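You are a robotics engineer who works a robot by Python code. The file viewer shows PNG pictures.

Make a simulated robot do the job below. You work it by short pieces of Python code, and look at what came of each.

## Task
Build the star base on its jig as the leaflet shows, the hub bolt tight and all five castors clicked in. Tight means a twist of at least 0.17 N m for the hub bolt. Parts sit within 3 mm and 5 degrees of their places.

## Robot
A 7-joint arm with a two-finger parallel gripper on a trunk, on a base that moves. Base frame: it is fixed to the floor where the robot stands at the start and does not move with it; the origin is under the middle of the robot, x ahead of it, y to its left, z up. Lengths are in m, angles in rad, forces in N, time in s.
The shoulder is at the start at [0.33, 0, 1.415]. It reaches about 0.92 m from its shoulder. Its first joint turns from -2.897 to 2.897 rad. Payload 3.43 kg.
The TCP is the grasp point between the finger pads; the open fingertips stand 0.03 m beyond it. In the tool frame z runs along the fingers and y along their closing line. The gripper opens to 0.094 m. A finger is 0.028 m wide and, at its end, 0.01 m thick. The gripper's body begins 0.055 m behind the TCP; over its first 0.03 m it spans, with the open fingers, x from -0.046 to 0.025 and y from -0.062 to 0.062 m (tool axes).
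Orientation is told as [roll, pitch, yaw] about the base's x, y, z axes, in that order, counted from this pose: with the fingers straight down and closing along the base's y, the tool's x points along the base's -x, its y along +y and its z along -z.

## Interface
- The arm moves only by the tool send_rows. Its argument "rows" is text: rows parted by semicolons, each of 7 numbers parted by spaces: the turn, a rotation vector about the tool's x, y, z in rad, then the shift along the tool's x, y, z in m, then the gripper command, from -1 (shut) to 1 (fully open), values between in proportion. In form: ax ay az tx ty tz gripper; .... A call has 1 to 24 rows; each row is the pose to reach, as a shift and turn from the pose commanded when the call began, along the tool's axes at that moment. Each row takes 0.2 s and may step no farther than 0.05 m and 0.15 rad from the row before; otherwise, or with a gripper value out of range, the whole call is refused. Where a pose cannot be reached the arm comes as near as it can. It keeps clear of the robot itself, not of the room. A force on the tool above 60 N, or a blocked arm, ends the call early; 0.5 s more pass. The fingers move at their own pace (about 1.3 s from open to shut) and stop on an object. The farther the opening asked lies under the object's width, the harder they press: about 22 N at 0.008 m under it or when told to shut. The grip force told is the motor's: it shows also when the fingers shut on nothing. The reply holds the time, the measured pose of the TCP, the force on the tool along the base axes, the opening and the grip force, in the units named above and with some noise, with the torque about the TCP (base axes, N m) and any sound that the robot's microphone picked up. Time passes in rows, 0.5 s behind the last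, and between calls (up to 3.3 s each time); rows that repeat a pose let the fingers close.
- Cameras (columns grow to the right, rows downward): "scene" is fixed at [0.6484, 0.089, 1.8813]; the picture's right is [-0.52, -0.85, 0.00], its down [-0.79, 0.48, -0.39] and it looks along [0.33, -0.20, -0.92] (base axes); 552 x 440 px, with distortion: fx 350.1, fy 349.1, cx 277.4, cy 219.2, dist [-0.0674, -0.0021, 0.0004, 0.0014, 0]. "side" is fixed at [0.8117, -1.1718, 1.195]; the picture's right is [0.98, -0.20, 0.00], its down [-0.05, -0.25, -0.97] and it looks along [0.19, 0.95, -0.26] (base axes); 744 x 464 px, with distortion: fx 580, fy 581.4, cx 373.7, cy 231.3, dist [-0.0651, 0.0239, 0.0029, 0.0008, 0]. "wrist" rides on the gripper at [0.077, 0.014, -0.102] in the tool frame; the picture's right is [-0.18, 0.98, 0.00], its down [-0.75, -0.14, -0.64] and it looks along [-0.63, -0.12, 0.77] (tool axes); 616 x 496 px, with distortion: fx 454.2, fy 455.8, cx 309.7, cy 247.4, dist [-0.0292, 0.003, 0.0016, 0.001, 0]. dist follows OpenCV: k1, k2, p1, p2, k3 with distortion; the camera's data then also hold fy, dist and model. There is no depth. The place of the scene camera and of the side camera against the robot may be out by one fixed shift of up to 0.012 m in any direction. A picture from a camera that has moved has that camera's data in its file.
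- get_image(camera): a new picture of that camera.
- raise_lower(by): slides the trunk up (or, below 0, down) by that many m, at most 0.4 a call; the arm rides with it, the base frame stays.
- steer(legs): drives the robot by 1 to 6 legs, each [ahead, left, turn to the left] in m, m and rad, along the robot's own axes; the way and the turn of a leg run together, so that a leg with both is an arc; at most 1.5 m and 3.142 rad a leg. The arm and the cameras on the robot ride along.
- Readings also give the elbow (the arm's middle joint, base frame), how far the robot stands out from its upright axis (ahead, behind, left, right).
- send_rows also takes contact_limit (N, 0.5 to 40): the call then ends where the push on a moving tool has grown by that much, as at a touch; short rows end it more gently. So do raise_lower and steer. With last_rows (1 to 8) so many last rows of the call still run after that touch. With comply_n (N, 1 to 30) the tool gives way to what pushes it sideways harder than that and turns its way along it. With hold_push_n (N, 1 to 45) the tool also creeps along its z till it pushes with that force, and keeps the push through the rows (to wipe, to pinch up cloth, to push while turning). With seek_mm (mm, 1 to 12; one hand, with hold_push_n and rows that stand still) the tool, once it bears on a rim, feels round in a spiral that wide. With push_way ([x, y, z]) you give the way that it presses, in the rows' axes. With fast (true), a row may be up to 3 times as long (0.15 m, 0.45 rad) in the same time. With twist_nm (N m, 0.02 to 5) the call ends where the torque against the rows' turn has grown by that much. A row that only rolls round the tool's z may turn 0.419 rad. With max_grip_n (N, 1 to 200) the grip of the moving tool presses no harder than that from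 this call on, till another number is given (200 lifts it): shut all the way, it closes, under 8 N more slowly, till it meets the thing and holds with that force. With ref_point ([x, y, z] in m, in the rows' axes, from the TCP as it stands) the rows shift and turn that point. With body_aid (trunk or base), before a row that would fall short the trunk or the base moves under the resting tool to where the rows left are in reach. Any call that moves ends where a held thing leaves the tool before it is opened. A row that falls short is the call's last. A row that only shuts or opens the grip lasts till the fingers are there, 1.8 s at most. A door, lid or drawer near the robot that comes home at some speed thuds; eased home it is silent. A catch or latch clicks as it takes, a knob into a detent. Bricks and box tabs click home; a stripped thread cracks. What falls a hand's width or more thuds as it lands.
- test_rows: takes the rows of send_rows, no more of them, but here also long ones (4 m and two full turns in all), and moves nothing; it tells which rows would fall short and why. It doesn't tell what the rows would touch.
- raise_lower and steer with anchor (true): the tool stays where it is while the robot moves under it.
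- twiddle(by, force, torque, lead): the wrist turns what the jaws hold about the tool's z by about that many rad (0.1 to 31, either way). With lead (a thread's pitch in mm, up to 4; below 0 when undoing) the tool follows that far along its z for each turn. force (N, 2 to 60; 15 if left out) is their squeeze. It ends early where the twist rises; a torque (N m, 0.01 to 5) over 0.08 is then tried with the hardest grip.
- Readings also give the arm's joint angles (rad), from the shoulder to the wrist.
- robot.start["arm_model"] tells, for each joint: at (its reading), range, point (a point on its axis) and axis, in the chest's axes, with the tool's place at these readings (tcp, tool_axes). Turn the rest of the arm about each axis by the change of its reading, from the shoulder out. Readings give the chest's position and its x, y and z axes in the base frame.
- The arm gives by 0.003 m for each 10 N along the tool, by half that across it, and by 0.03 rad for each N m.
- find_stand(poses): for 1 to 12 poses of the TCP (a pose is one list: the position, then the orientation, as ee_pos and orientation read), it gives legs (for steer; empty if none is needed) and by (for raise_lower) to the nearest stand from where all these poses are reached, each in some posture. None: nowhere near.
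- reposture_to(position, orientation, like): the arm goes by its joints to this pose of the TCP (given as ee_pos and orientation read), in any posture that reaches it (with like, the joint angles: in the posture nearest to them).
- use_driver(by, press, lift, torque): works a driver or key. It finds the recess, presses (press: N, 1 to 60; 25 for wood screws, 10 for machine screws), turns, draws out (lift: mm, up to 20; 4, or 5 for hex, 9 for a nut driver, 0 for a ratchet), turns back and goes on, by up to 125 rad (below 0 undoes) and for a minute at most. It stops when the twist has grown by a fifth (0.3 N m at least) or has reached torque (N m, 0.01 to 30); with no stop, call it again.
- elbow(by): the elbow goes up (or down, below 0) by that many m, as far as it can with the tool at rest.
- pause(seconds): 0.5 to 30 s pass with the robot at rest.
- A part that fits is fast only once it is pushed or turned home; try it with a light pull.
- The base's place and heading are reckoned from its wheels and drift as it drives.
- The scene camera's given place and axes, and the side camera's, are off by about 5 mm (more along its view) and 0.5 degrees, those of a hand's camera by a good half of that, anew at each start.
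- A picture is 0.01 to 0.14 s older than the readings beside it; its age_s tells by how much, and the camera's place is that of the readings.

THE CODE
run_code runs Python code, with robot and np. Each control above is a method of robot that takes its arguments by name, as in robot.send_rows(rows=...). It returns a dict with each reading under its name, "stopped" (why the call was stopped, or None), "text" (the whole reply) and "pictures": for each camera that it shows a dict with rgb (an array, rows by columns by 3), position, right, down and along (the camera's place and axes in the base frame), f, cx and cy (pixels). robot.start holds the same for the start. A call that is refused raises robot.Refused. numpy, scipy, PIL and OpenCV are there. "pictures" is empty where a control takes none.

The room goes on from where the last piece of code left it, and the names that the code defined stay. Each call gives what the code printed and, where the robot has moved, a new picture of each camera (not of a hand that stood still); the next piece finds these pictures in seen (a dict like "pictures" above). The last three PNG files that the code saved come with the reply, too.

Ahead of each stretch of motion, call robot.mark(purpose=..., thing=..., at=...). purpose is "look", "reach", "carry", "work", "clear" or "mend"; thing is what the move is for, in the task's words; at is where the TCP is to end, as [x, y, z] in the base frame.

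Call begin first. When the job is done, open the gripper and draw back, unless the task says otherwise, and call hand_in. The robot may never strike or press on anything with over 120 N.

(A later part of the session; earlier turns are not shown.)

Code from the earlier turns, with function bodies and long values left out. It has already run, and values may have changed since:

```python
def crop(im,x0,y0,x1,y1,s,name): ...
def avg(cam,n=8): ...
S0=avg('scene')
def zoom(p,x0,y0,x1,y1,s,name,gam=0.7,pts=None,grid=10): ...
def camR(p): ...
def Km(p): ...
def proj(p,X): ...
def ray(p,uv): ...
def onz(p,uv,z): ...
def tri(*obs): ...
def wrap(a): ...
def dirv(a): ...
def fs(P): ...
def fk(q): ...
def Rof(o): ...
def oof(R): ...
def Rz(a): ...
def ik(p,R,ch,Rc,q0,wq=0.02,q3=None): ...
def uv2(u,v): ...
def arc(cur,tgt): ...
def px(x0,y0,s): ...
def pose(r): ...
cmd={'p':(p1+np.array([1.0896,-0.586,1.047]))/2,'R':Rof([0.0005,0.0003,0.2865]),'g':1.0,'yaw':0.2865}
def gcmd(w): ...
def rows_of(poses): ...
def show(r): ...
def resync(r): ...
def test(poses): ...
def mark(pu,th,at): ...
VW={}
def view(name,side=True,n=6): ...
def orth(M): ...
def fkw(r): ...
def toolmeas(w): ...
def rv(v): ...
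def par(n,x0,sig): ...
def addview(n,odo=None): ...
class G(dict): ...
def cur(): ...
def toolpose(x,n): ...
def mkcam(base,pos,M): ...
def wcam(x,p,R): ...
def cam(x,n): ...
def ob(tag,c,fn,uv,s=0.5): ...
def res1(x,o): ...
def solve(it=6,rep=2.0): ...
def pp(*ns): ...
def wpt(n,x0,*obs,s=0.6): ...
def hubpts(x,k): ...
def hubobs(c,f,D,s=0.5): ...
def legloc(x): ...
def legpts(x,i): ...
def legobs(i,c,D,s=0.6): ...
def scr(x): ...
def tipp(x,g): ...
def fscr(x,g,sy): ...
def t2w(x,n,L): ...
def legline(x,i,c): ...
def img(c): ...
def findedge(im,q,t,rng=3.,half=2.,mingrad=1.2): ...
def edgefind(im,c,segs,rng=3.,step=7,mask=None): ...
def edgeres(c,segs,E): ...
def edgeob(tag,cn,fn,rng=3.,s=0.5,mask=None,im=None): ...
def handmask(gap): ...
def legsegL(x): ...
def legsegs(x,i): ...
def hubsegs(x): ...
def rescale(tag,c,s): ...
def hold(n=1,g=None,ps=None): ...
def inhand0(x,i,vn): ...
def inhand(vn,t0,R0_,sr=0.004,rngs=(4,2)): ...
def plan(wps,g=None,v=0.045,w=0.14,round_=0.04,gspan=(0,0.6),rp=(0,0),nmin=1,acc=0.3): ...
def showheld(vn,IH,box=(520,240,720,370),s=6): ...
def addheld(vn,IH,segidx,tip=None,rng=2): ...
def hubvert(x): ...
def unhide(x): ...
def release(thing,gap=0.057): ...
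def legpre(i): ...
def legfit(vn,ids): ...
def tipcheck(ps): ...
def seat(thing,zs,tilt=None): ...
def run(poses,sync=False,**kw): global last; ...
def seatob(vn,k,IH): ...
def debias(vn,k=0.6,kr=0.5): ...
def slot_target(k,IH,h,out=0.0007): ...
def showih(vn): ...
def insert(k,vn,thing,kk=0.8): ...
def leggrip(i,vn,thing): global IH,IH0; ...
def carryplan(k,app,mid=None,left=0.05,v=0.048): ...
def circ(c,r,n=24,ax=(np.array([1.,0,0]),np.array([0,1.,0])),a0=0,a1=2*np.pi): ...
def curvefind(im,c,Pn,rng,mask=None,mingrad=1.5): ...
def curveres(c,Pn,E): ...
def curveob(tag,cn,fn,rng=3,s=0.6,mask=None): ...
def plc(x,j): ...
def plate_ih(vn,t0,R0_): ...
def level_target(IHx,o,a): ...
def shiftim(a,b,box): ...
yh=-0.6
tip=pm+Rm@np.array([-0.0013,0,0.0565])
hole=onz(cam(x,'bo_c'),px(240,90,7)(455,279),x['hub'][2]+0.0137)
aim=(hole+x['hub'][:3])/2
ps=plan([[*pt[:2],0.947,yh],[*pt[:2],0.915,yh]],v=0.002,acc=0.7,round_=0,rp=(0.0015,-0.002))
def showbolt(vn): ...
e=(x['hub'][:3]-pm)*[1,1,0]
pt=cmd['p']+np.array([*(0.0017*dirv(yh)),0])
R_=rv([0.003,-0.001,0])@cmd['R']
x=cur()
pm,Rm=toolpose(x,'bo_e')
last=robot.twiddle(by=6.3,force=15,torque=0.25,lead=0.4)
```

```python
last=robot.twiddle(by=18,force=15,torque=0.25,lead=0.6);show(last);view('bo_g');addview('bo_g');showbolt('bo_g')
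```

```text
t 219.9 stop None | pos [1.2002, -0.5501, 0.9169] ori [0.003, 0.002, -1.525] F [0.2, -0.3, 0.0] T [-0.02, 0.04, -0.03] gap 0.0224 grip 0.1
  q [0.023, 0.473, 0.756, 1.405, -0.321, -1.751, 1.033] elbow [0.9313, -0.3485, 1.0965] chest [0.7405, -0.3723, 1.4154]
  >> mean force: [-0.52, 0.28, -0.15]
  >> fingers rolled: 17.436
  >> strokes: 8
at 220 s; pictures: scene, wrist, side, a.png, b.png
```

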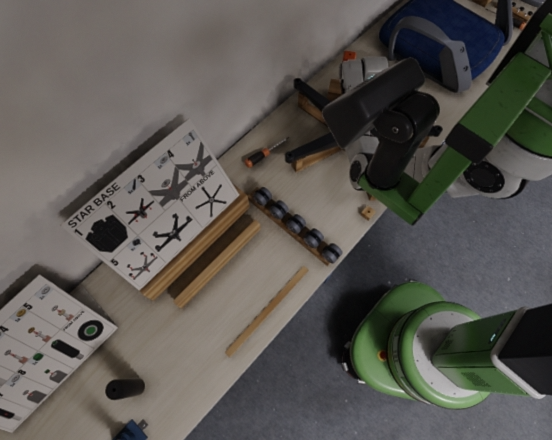

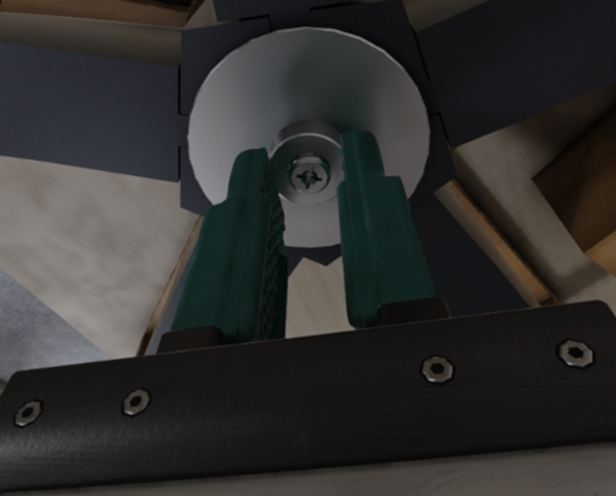

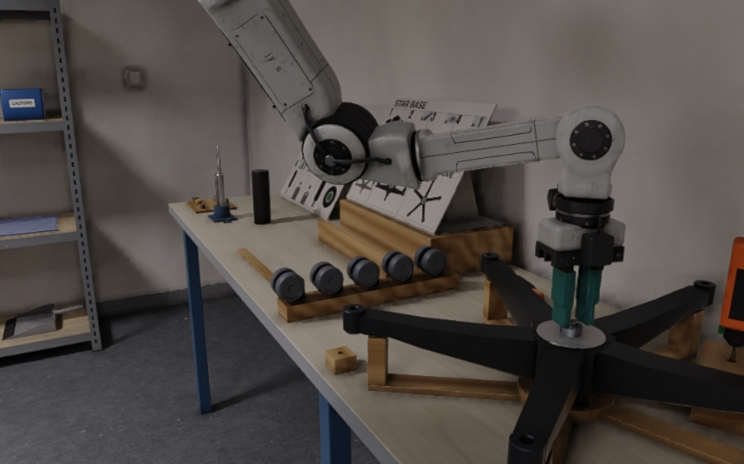

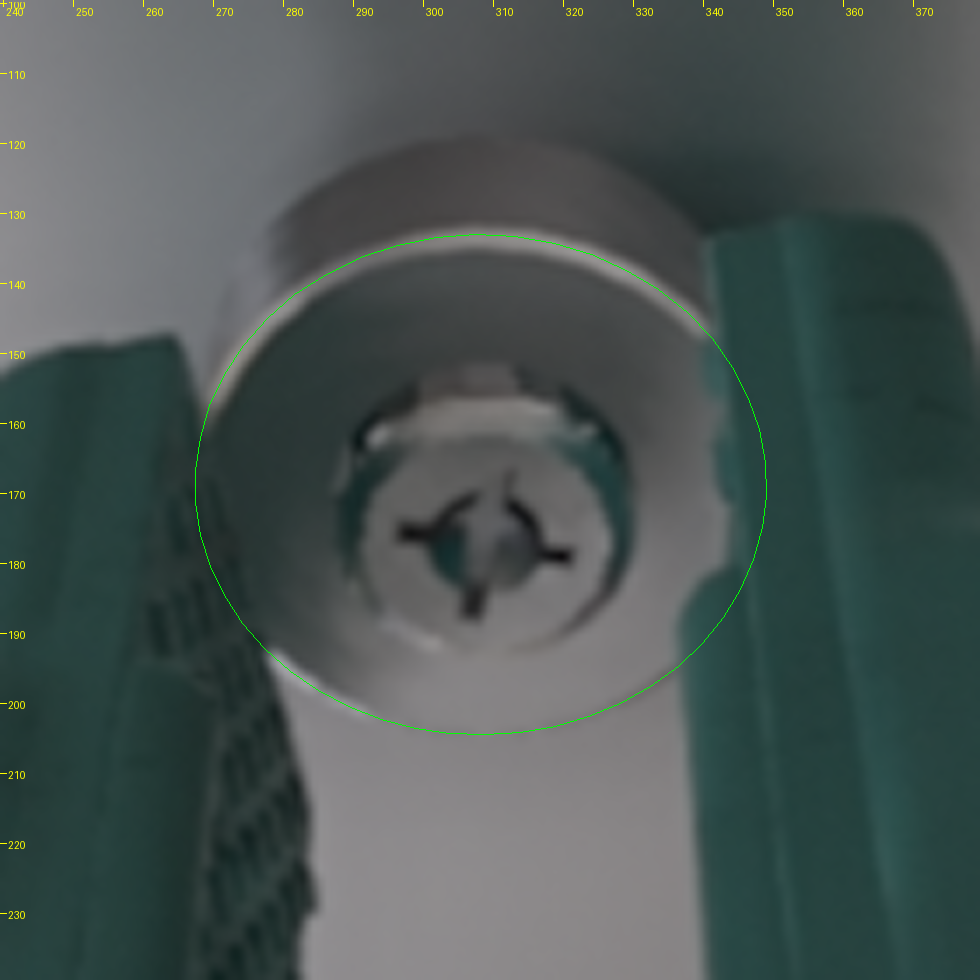

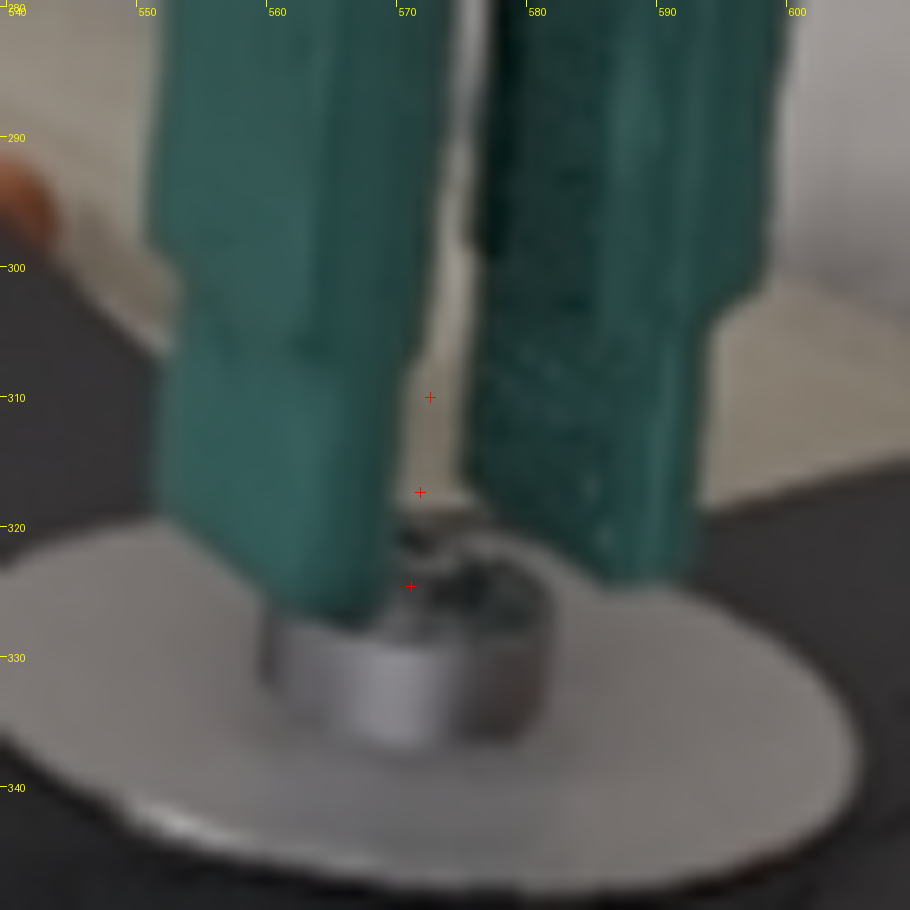

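```python
print(last['text']);print({k:v for k,v in last.items() if k not in('pictures','text')})
```

```text
clock: 219.9
ee_pos: [1.2002, -0.5501, 0.9169]
orientation: [0.003, 0.002, -1.525]
ft_force: [0.2, -0.3, 0.0]
mean force: [-0.52, 0.28, -0.15]
torque: [-0.02, 0.04, -0.03]
finger_gap: 0.0224
grasp_force: 0.1
joint angles: [0.023, 0.473, 0.756, 1.405, -0.321, -1.751, 1.033]
elbow: [0.9313, -0.3485, 1.0965]
trunk travel left (down, up): [-0.611, -0.001]
robot x, y, heading: [0.4236, -0.4647, 0.283]
stands out: [0.817, 0.45, 0.347, 0.35]
chest position: [0.7405, -0.3723, 1.4154]
chest axes: [[0.9595, 0.2817, -0.0002], [-0.2817, 0.9595, 0.0], [0.0002, 0.0, 1.0]]
fingers rolled: 17.436
strokes: 8
{'stopped': None, 'clock': 219.9, 'ee_pos': [1.2002, -0.5501, 0.9169], 'orientation': [0.003, 0.002, -1.525], 'ft_force': [0.2, -0.3, 0.0], 'mean force': [-0.52, 0.28, -0.15], 'torque': [-0.02, 0.04, -0.03], 'finger_gap': 0.0224, 'grasp_force': 0.1, 'joint angles': [0.023, 0.473, 0.756, 1.405, -0.321, -1.751, 1.033], 'elbow': [0.9313, -0.3485, 1.0965], 'trunk travel left (down, up)': [-0.611, -0.001], 'robot x, y, heading': [0.4236, -0.4647, 0.283], 'stands out': [0.817, 0.45, 0.347, 0.35], 'chest position': [0.7405, -0.3723, 1.4154], 'chest axes': [[0.9595, 0.2817, -0.0002], [-0.2817, 0.9595, 0.0], [0.0002, 0.0, 1.0]], 'fingers rolled': 17.436, 'strokes': 8}
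at 220 s; pictures: none, as the robot has not moved
```

```python
resync(last);debias('bo_g',1,1);print(cmd['p'])
pt=cmd['p']+[-0.0008,0,-0.0021];g_=gcmd(0.0224);cmd['g']=g_
mark('work','hub bolt',pt)
run([((pt+cmd['p'])/2,cmd['R'],g_,cmd['yaw']),(pt,cmd['R'],g_,cmd['yaw']),(pt,cmd['R'],-1,cmd['yaw'])],max_grip_n=200);view('bo_h');addview('bo_h');showbolt('bo_h')
```

```text
[ 1.2    -0.5504  0.9171]
t 221.0 stop None | pos [1.1984, -0.5504, 0.9151] ori [0.005, 0.002, -1.525] F [1.8, 0.1, 0.5] T [-0.01, 0.0, 0.0] gap 0.0124 grip 21.3
  q [0.023, 0.471, 0.756, 1.403, -0.319, -1.745, 1.033] elbow [0.9314, -0.3481, 1.0972] chest [0.7405, -0.3722, 1.4155]
  >> joints allow a turn about the tool's z of: [2.443, -4.363]
  err mm [-0.8 -0.   0.1] mrad [ 0.8 -2.6  2. ]
at 221 s; pictures: scene, wrist, side, a.png, b.png
```

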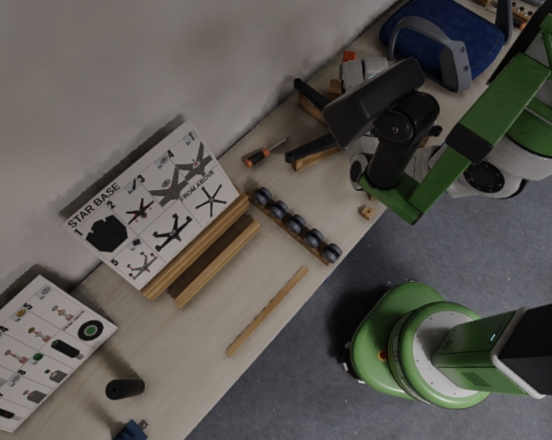

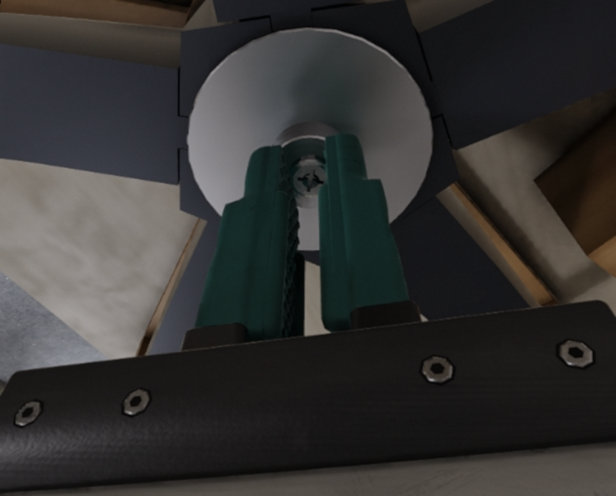

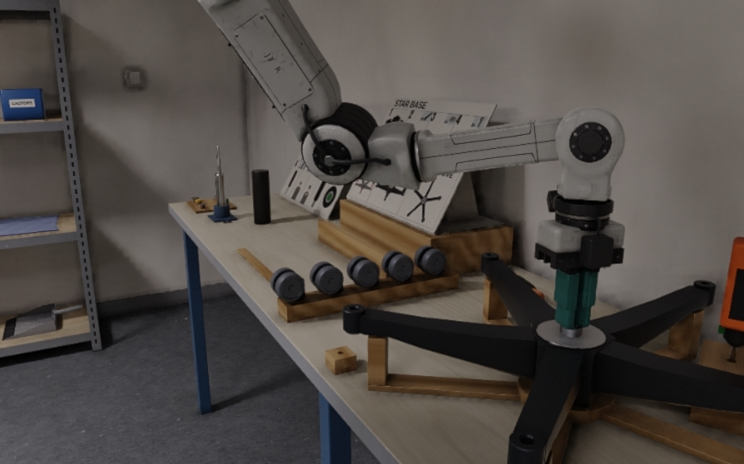

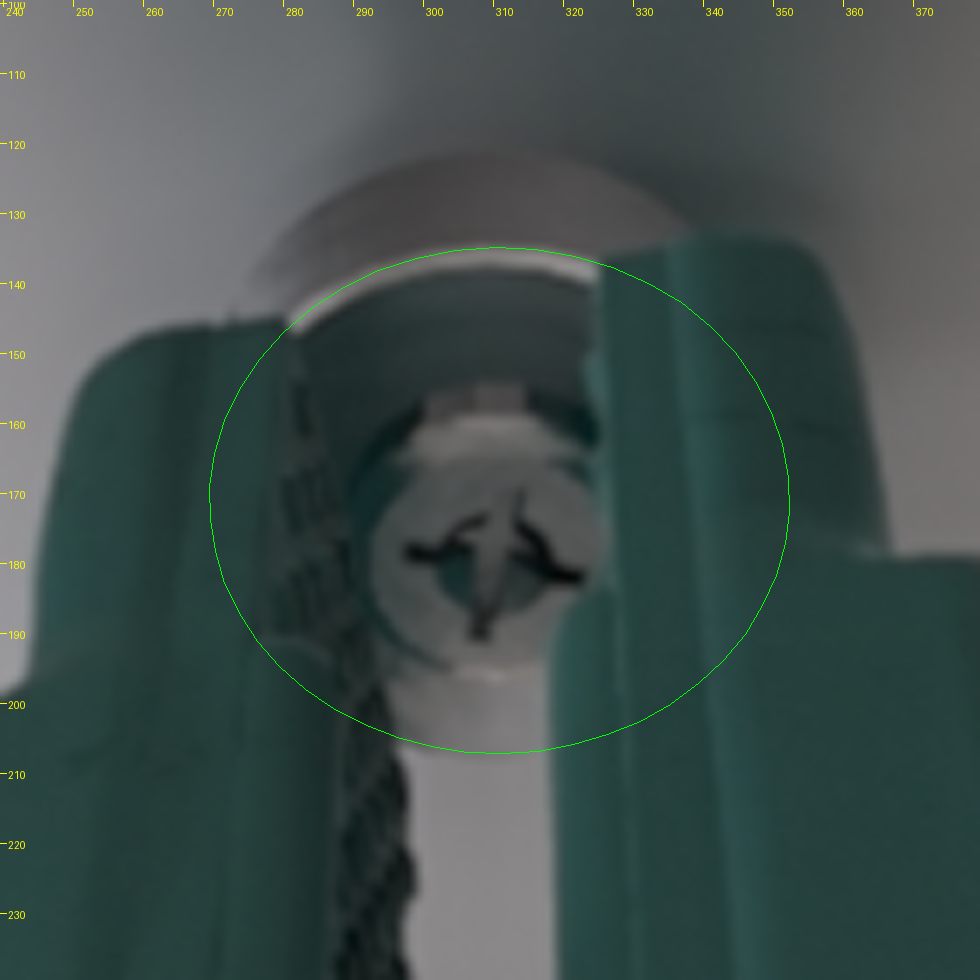

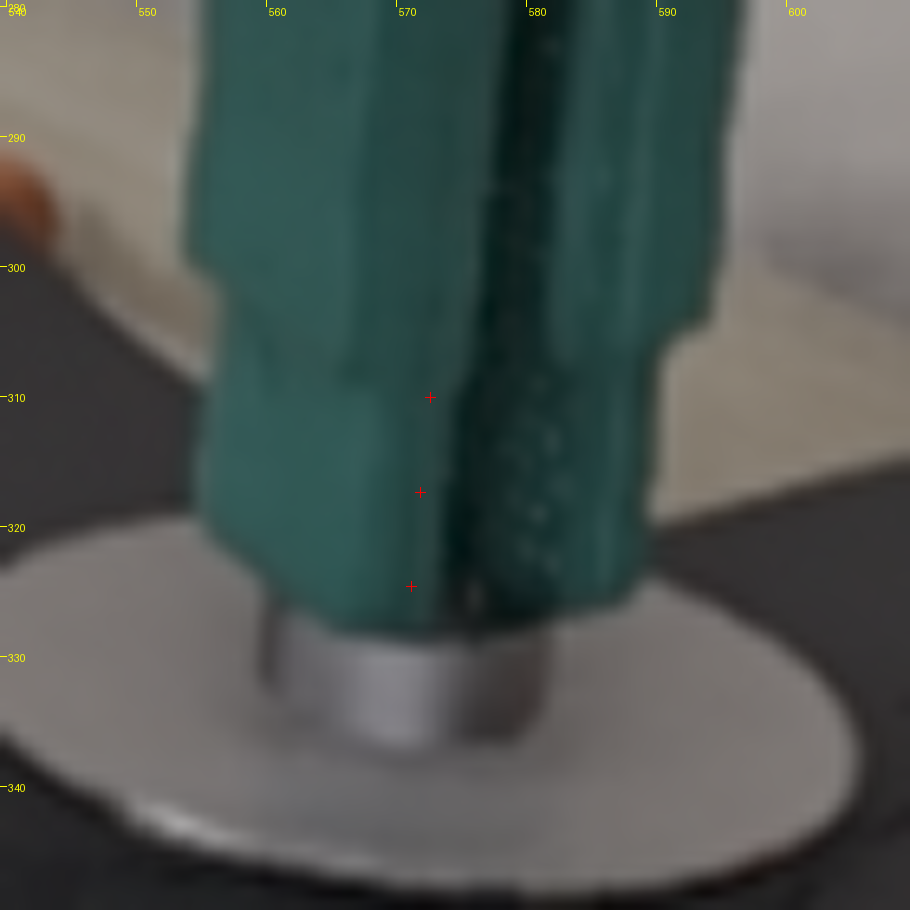

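```python
def roll(by,step,dp=(0,0,0),g=None):
    n=int(round(abs(by)/step));return [(cmd['p']+np.array(dp)*min(1,(i+1)/3),cmd['R']@rv([0,0,by*(i+1)/n]),cmd['g'] if g is None else g,cmd['yaw']-by*(i+1)/n) for i in range(n)]
r=run(roll(1.8,0.1,dp=(0.0003,0,-0.0004)),twist_nm=0.26)
if r['stopped']: resync(r)
view('bo_i');addview('bo_i');showbolt('bo_i')
```

```text
t 225.0 stop None | pos [1.1998, -0.5511, 0.9155] ori [-0.003, 0.006, 2.959] F [1.6, 2.8, 1.8] T [-0.02, -0.02, 0.03] gap 0.0123 grip 22.1
  q [-0.14, 0.648, 1.155, 1.356, -0.583, -1.635, 2.639] elbow [0.9701, -0.3095, 1.1297] chest [0.7405, -0.3721, 1.4154]
  >> joints allow a turn about the tool's z of: [0.524, -6.109]
  err mm [ 0.3 -0.7  0.9] mrad [ 0.5 -4.1  2.9]
at 225 s; pictures: scene, wrist, side, a.png, b.png
```

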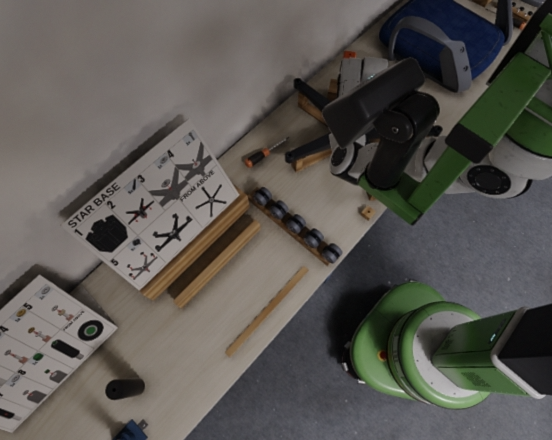

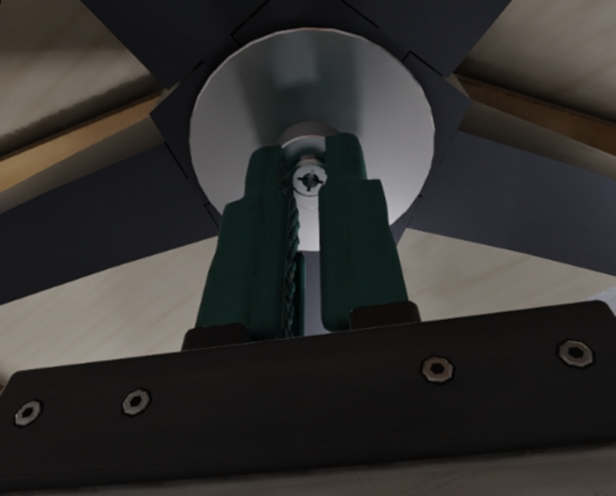

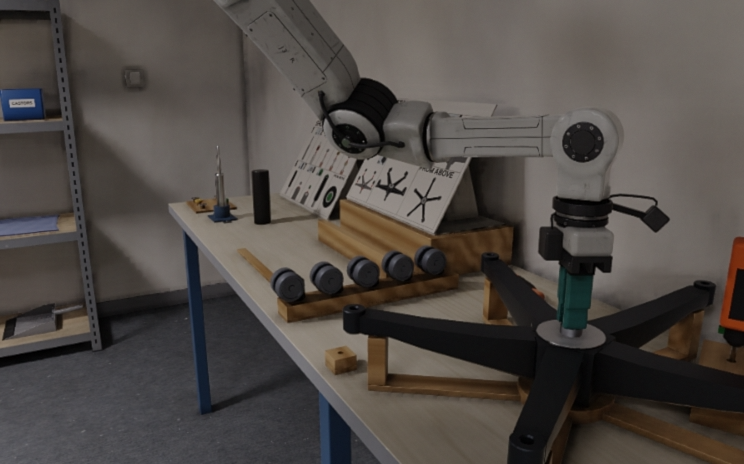

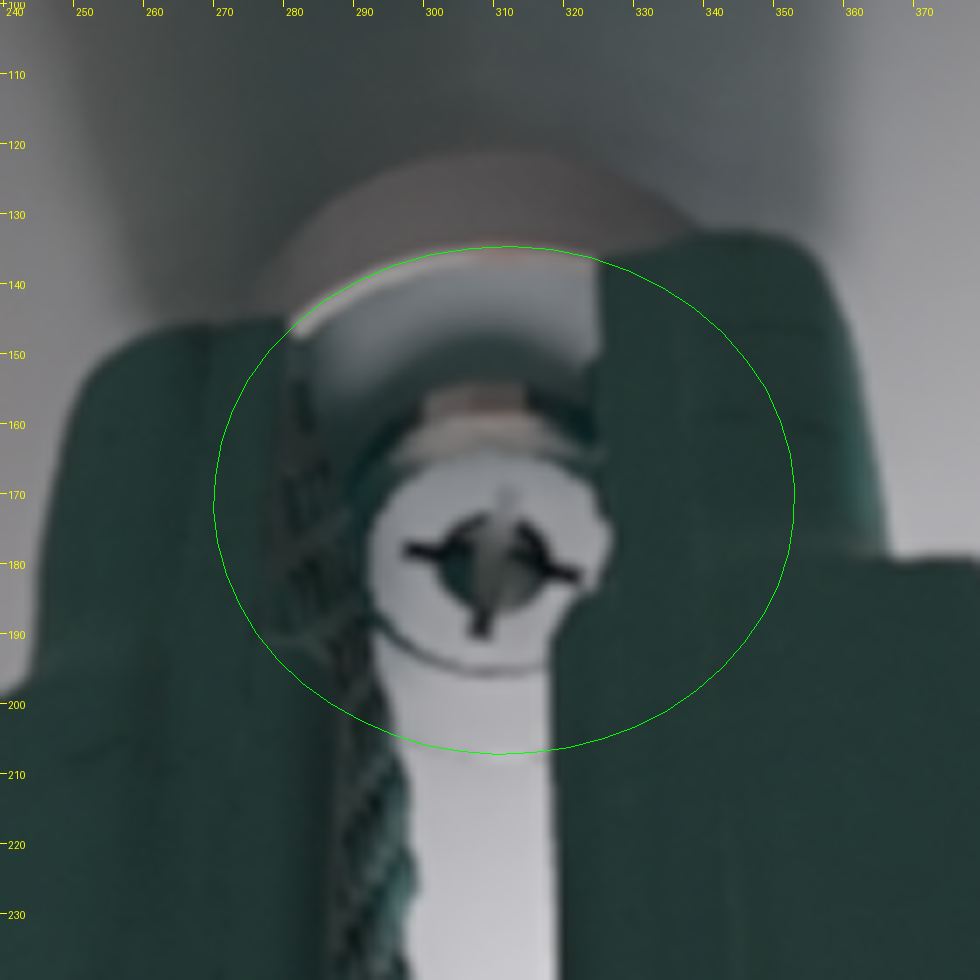

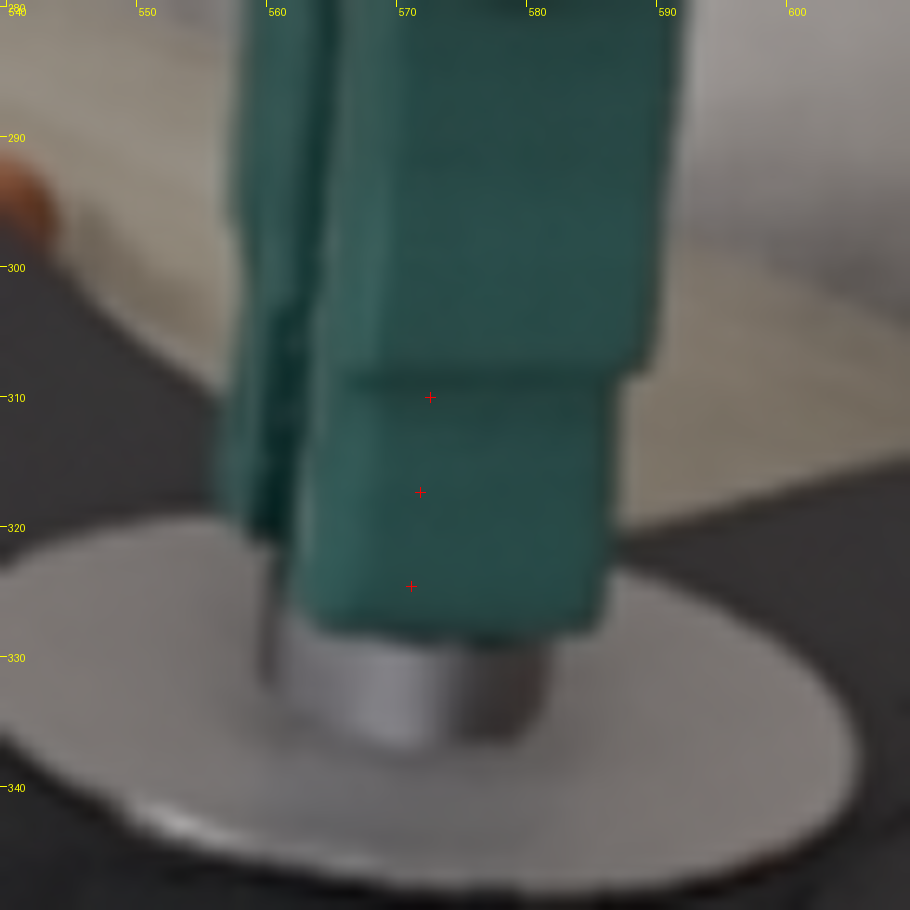

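```python
ps=hold(1,gcmd(0.022))+roll(-4.0,0.4,g=gcmd(0.022));ps+=hold(1,-1,ps);run(ps);view('bo_j',side=False)
r=run(roll(4.0,0.17),twist_nm=0.26)
if r['stopped']:
    resync(r);cmd['yaw']=r['orientation'][2] if r['orientation'][2]<1 else r['orientation'][2]-2*np.pi
view('bo_k');addview('bo_k');showbolt('bo_k');zoom(VW['bo_j'],240,100,380,240,7,'c.png',0.7)
```

```text
t 228.4 stop None | pos [1.1992, -0.5501, 0.9136] ori [-0.004, -0.004, 0.672] F [0.9, 1.2, 0.8] T [-0.01, 0.0, 0.02] gap 0.0131 grip 22.3
  q [0.316, 0.363, 0.286, 1.45, -0.101, -1.792, -0.993] elbow [0.9047, -0.39, 1.081] chest [0.7404, -0.3722, 1.4155]
  >> joints allow a turn about the tool's z of: [4.538, -2.094]
  err mm [-0.3  0.3 -1. ] mrad [-2.  -3.3 -1. ]
t 235.7 stop None | pos [1.1988, -0.5497, 0.9137] ori [-0.001, 0.005, 2.958] F [0.9, 0.9, 0.5] T [-0.03, -0.01, 0.07] gap 0.0131 grip 21.7
  q [-0.141, 0.651, 1.161, 1.354, -0.586, -1.632, 2.637] elbow [0.9706, -0.306, 1.1289] chest [0.7405, -0.3722, 1.4155]
  >> joints allow a turn about the tool's z of: [0.524, -6.109]
  err mm [-0.7  0.7 -0.9] mrad [-1.3 -2.8  1.8]
at 236 s; pictures: scene, wrist, side, a.png, b.png, c.png
```

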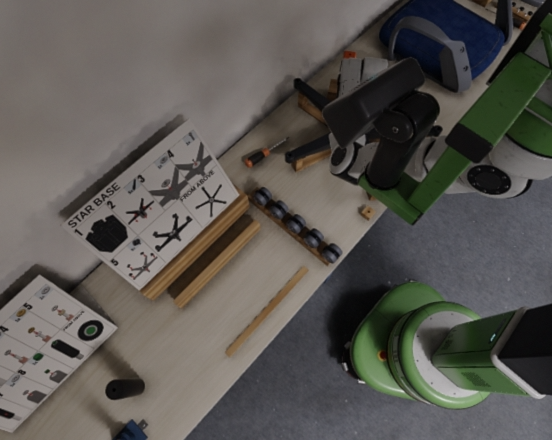

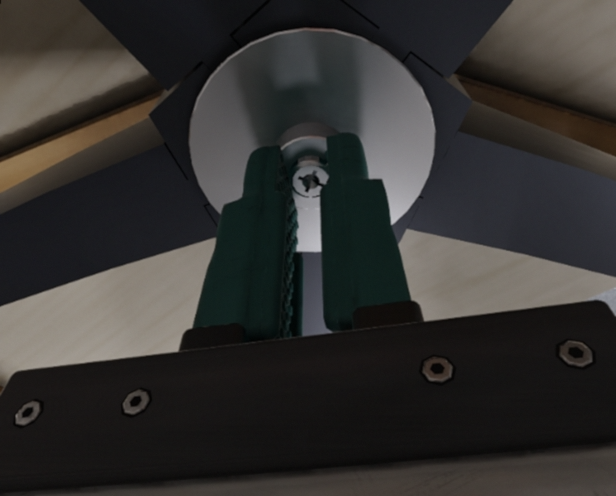

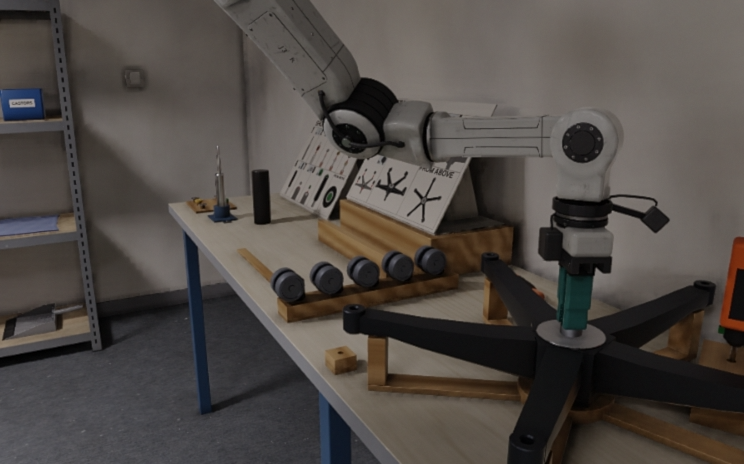

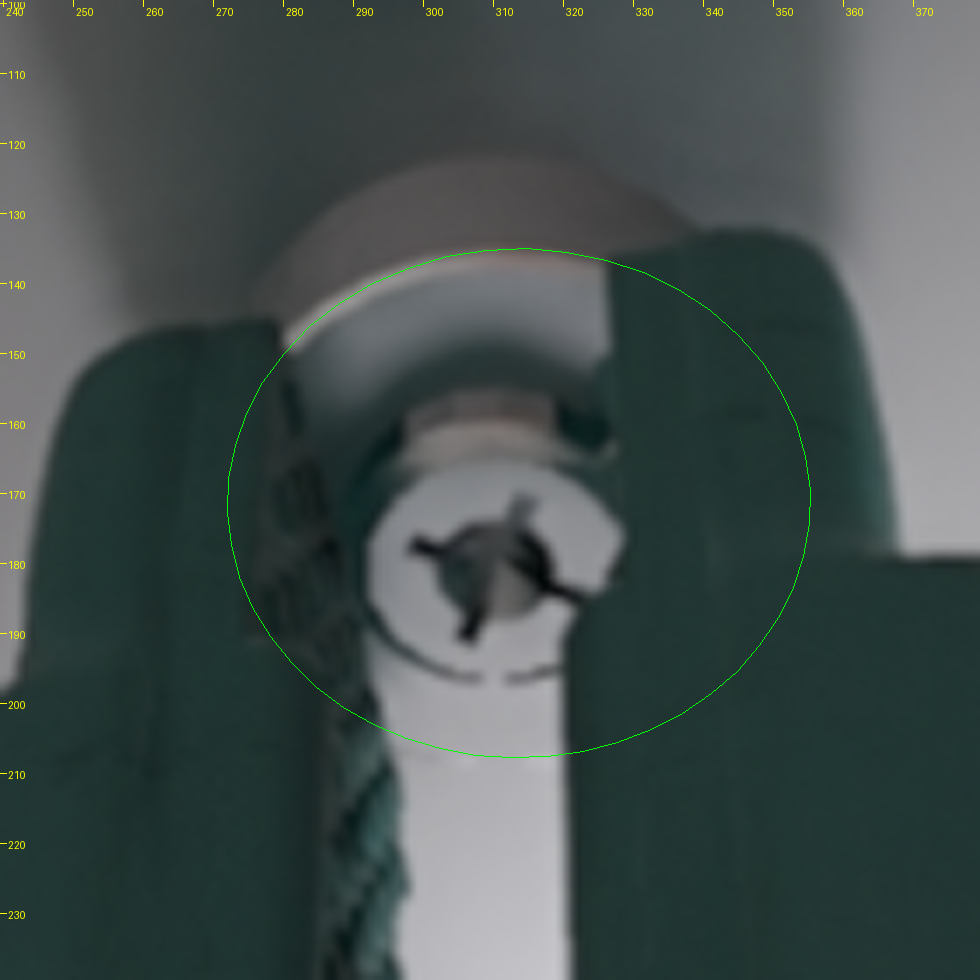

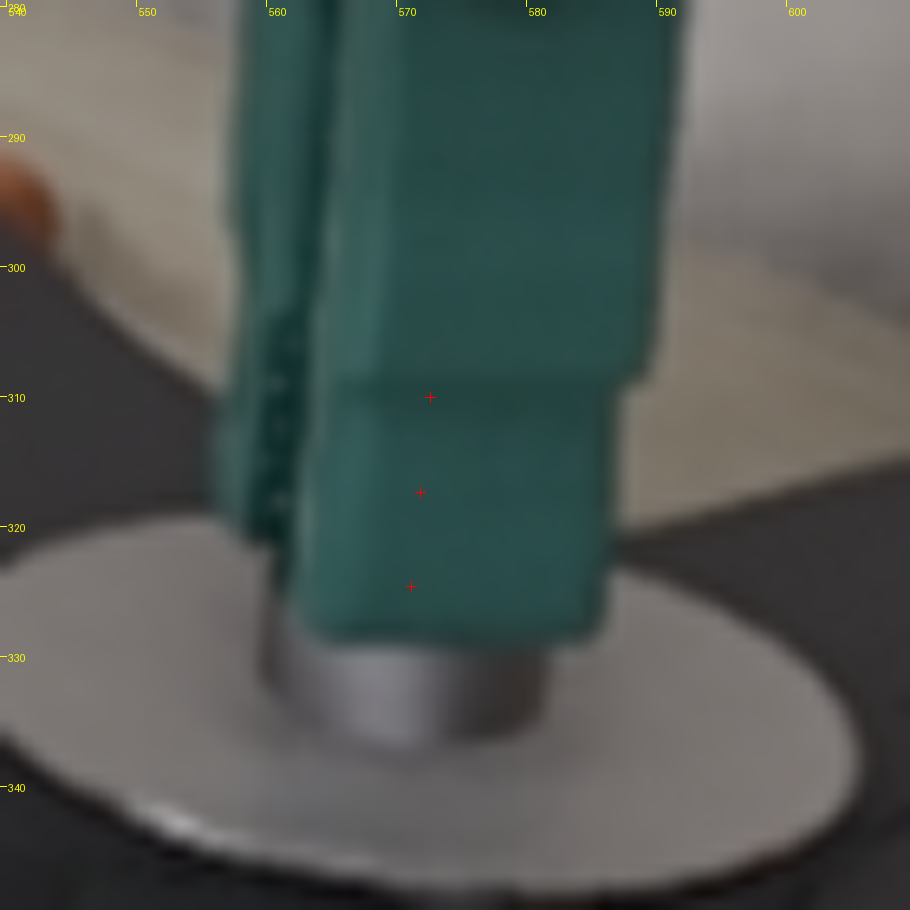

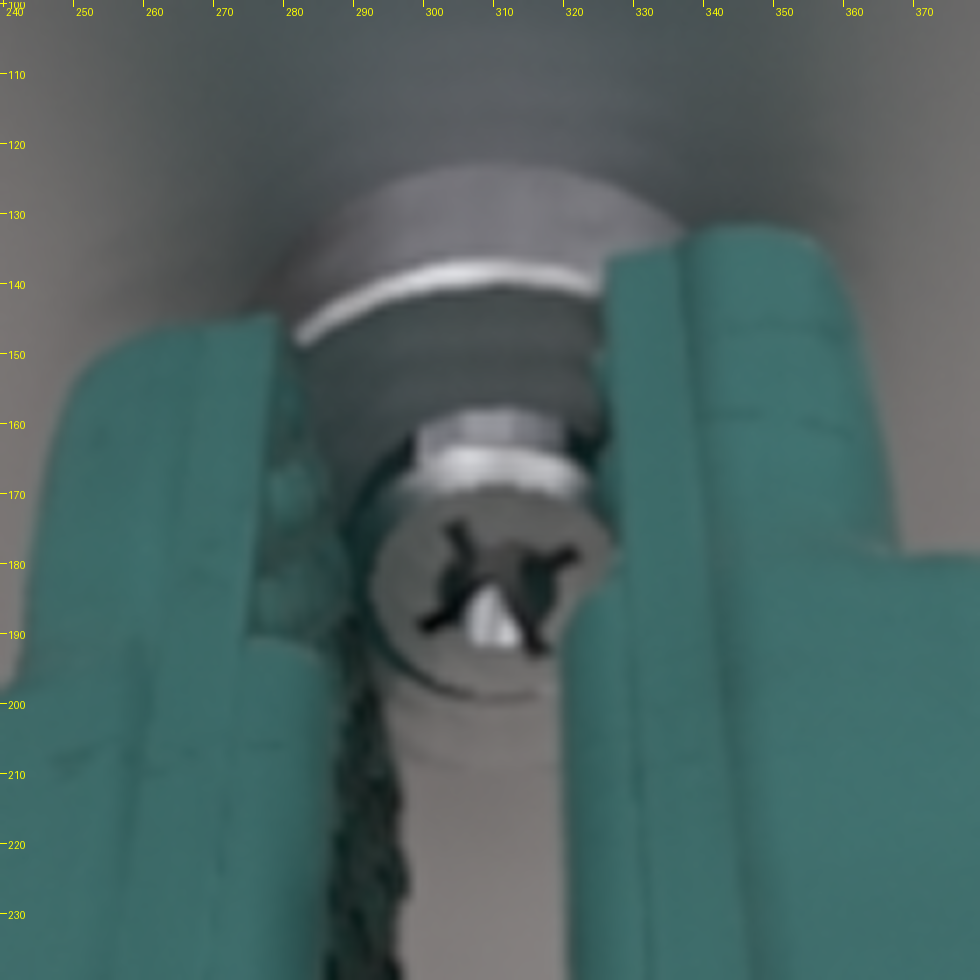

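```python
r=run(roll(0.3,0.04),twist_nm=0.20)
if r['stopped']: resync(r)
view('bo_l');addview('bo_l');showbolt('bo_l')
```

```text
t 237.6 stop None | pos [1.1991, -0.5499, 0.9137] ori [-0.005, -0.003, 2.663] F [0.2, 2.2, 1.1] T [0.08, -0.03, 0.12] gap 0.0132 grip 22.1
  q [-0.145, 0.691, 1.22, 1.337, -0.637, -1.609, 2.897] elbow [0.9784, -0.301, 1.1408] chest [0.7405, -0.3721, 1.4156]
  >> joints allow a turn about the tool's z of: [0.349, -6.283]
  err mm [-0.4  0.5 -0.9] mrad [4.4 2.7 6.8]
at 238 s; pictures: scene, wrist, side, a.png, b.png
```

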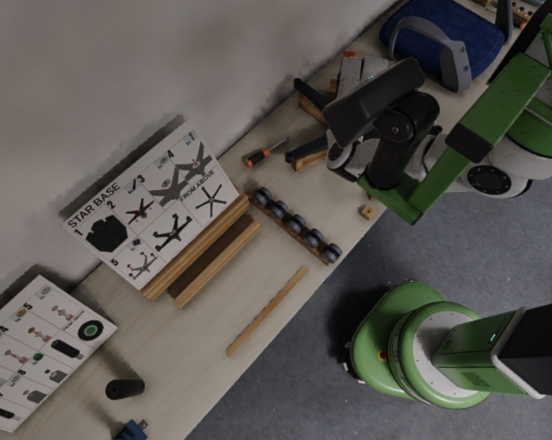

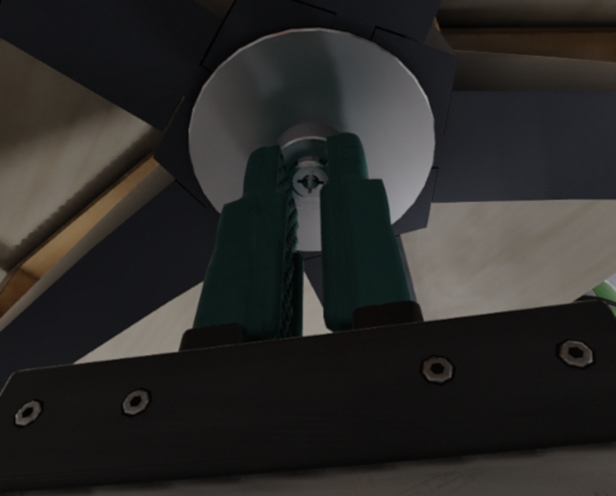

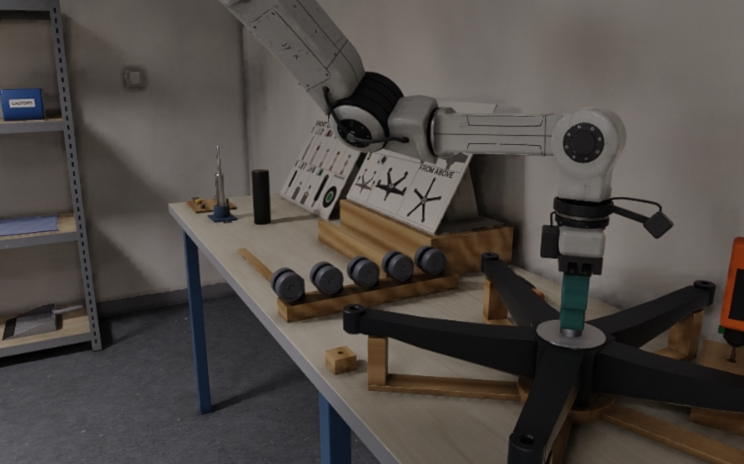

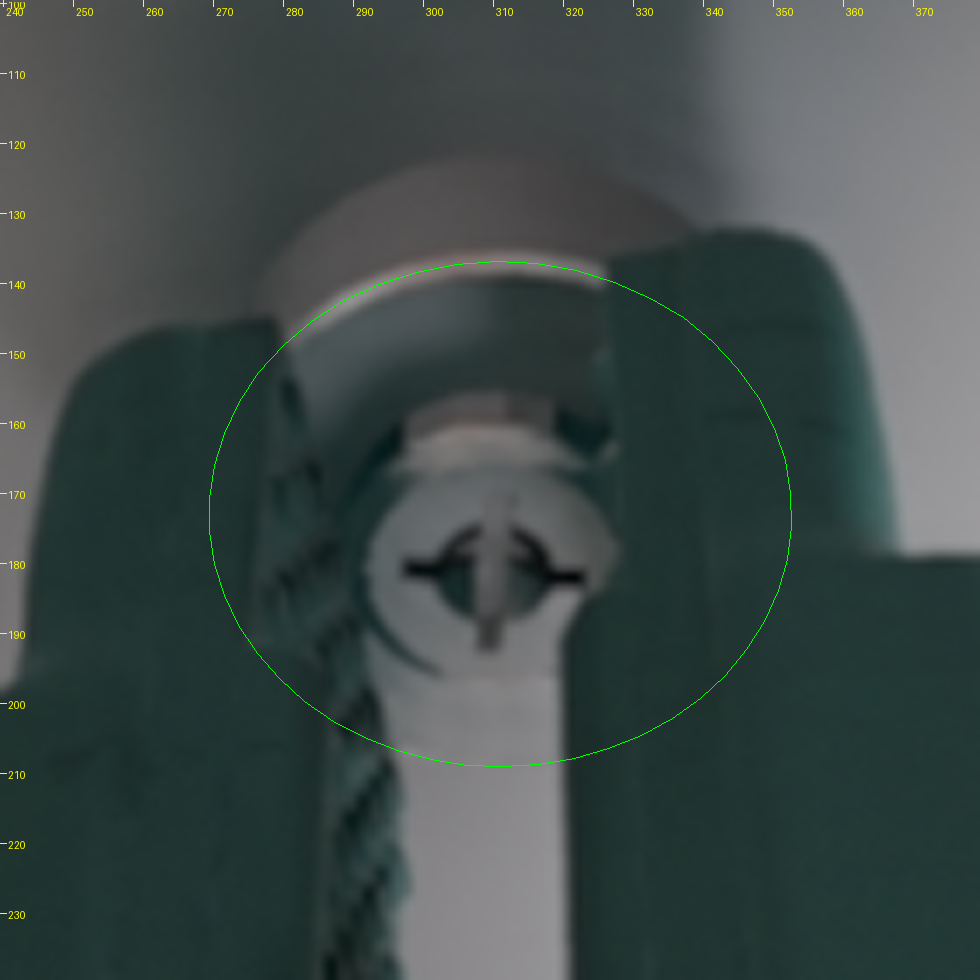

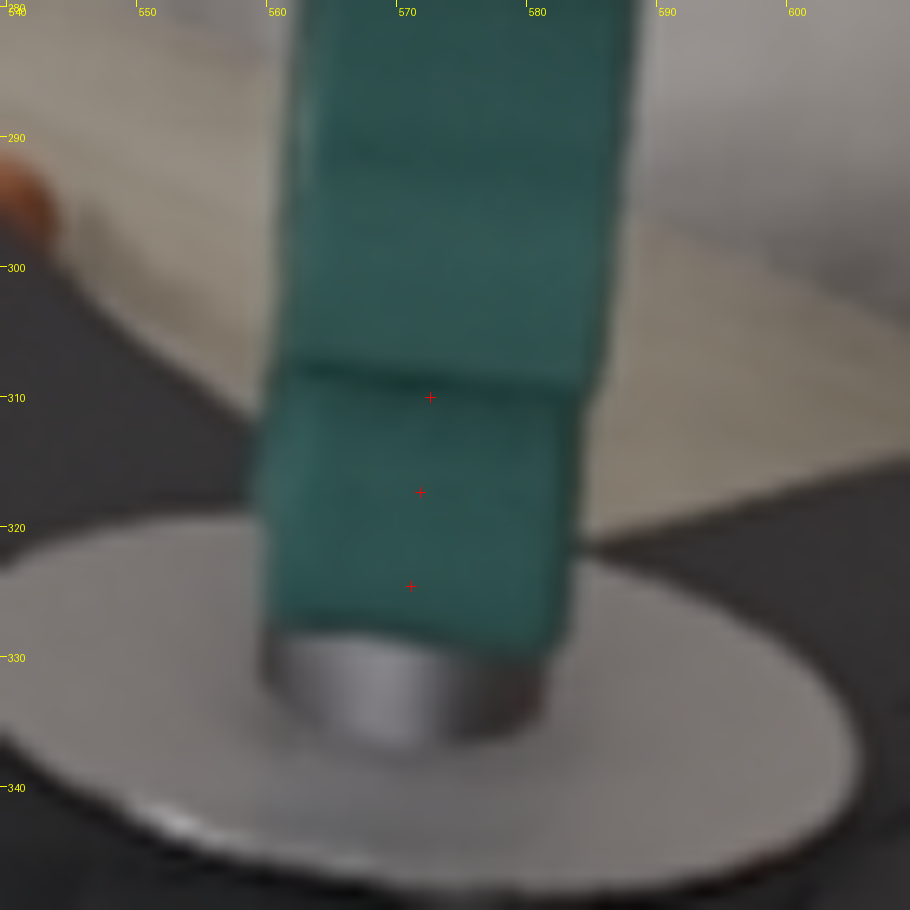

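```python
zoom(VW['leg5a']['side'],262,238,462,328,6,'a.png',0.6)
zoom(VW['leg6c'],0,60,220,360,3.5,'b.png',0.6,grid=20)
zoom(S0,322,45,362,112,16,'c.png',0.7,grid=5)
x=cur();c=cam(x,'leg6d');f=px(0,70,3.5)
a=onz(c,f(170,245),0.85);b=onz(c,f(580,553),0.85);print(a,b,np.arctan2(*(b-a)[1::-1]))
c=cam(x,'leg3c');f=px(400,10,3.5)
a=onz(c,f(140,517),0.85);b=onz(c,f(750,307),0.85);d=onz(c,f(275,870),0.85);print(a,b,d,np.arctan2(*(b-a)[1::-1]))
```

```text
[ 1.3231 -0.6365  0.85  ] [ 1.3684 -0.5877  0.85  ] 0.8230968982305844
[ 1.3229 -0.6361  0.85  ] [ 1.3749 -0.581   0.85  ] [ 1.378  -0.6796  0.85  ] 0.8141352420839552
at 238 s; pictures: a.png, b.png, c.png
```

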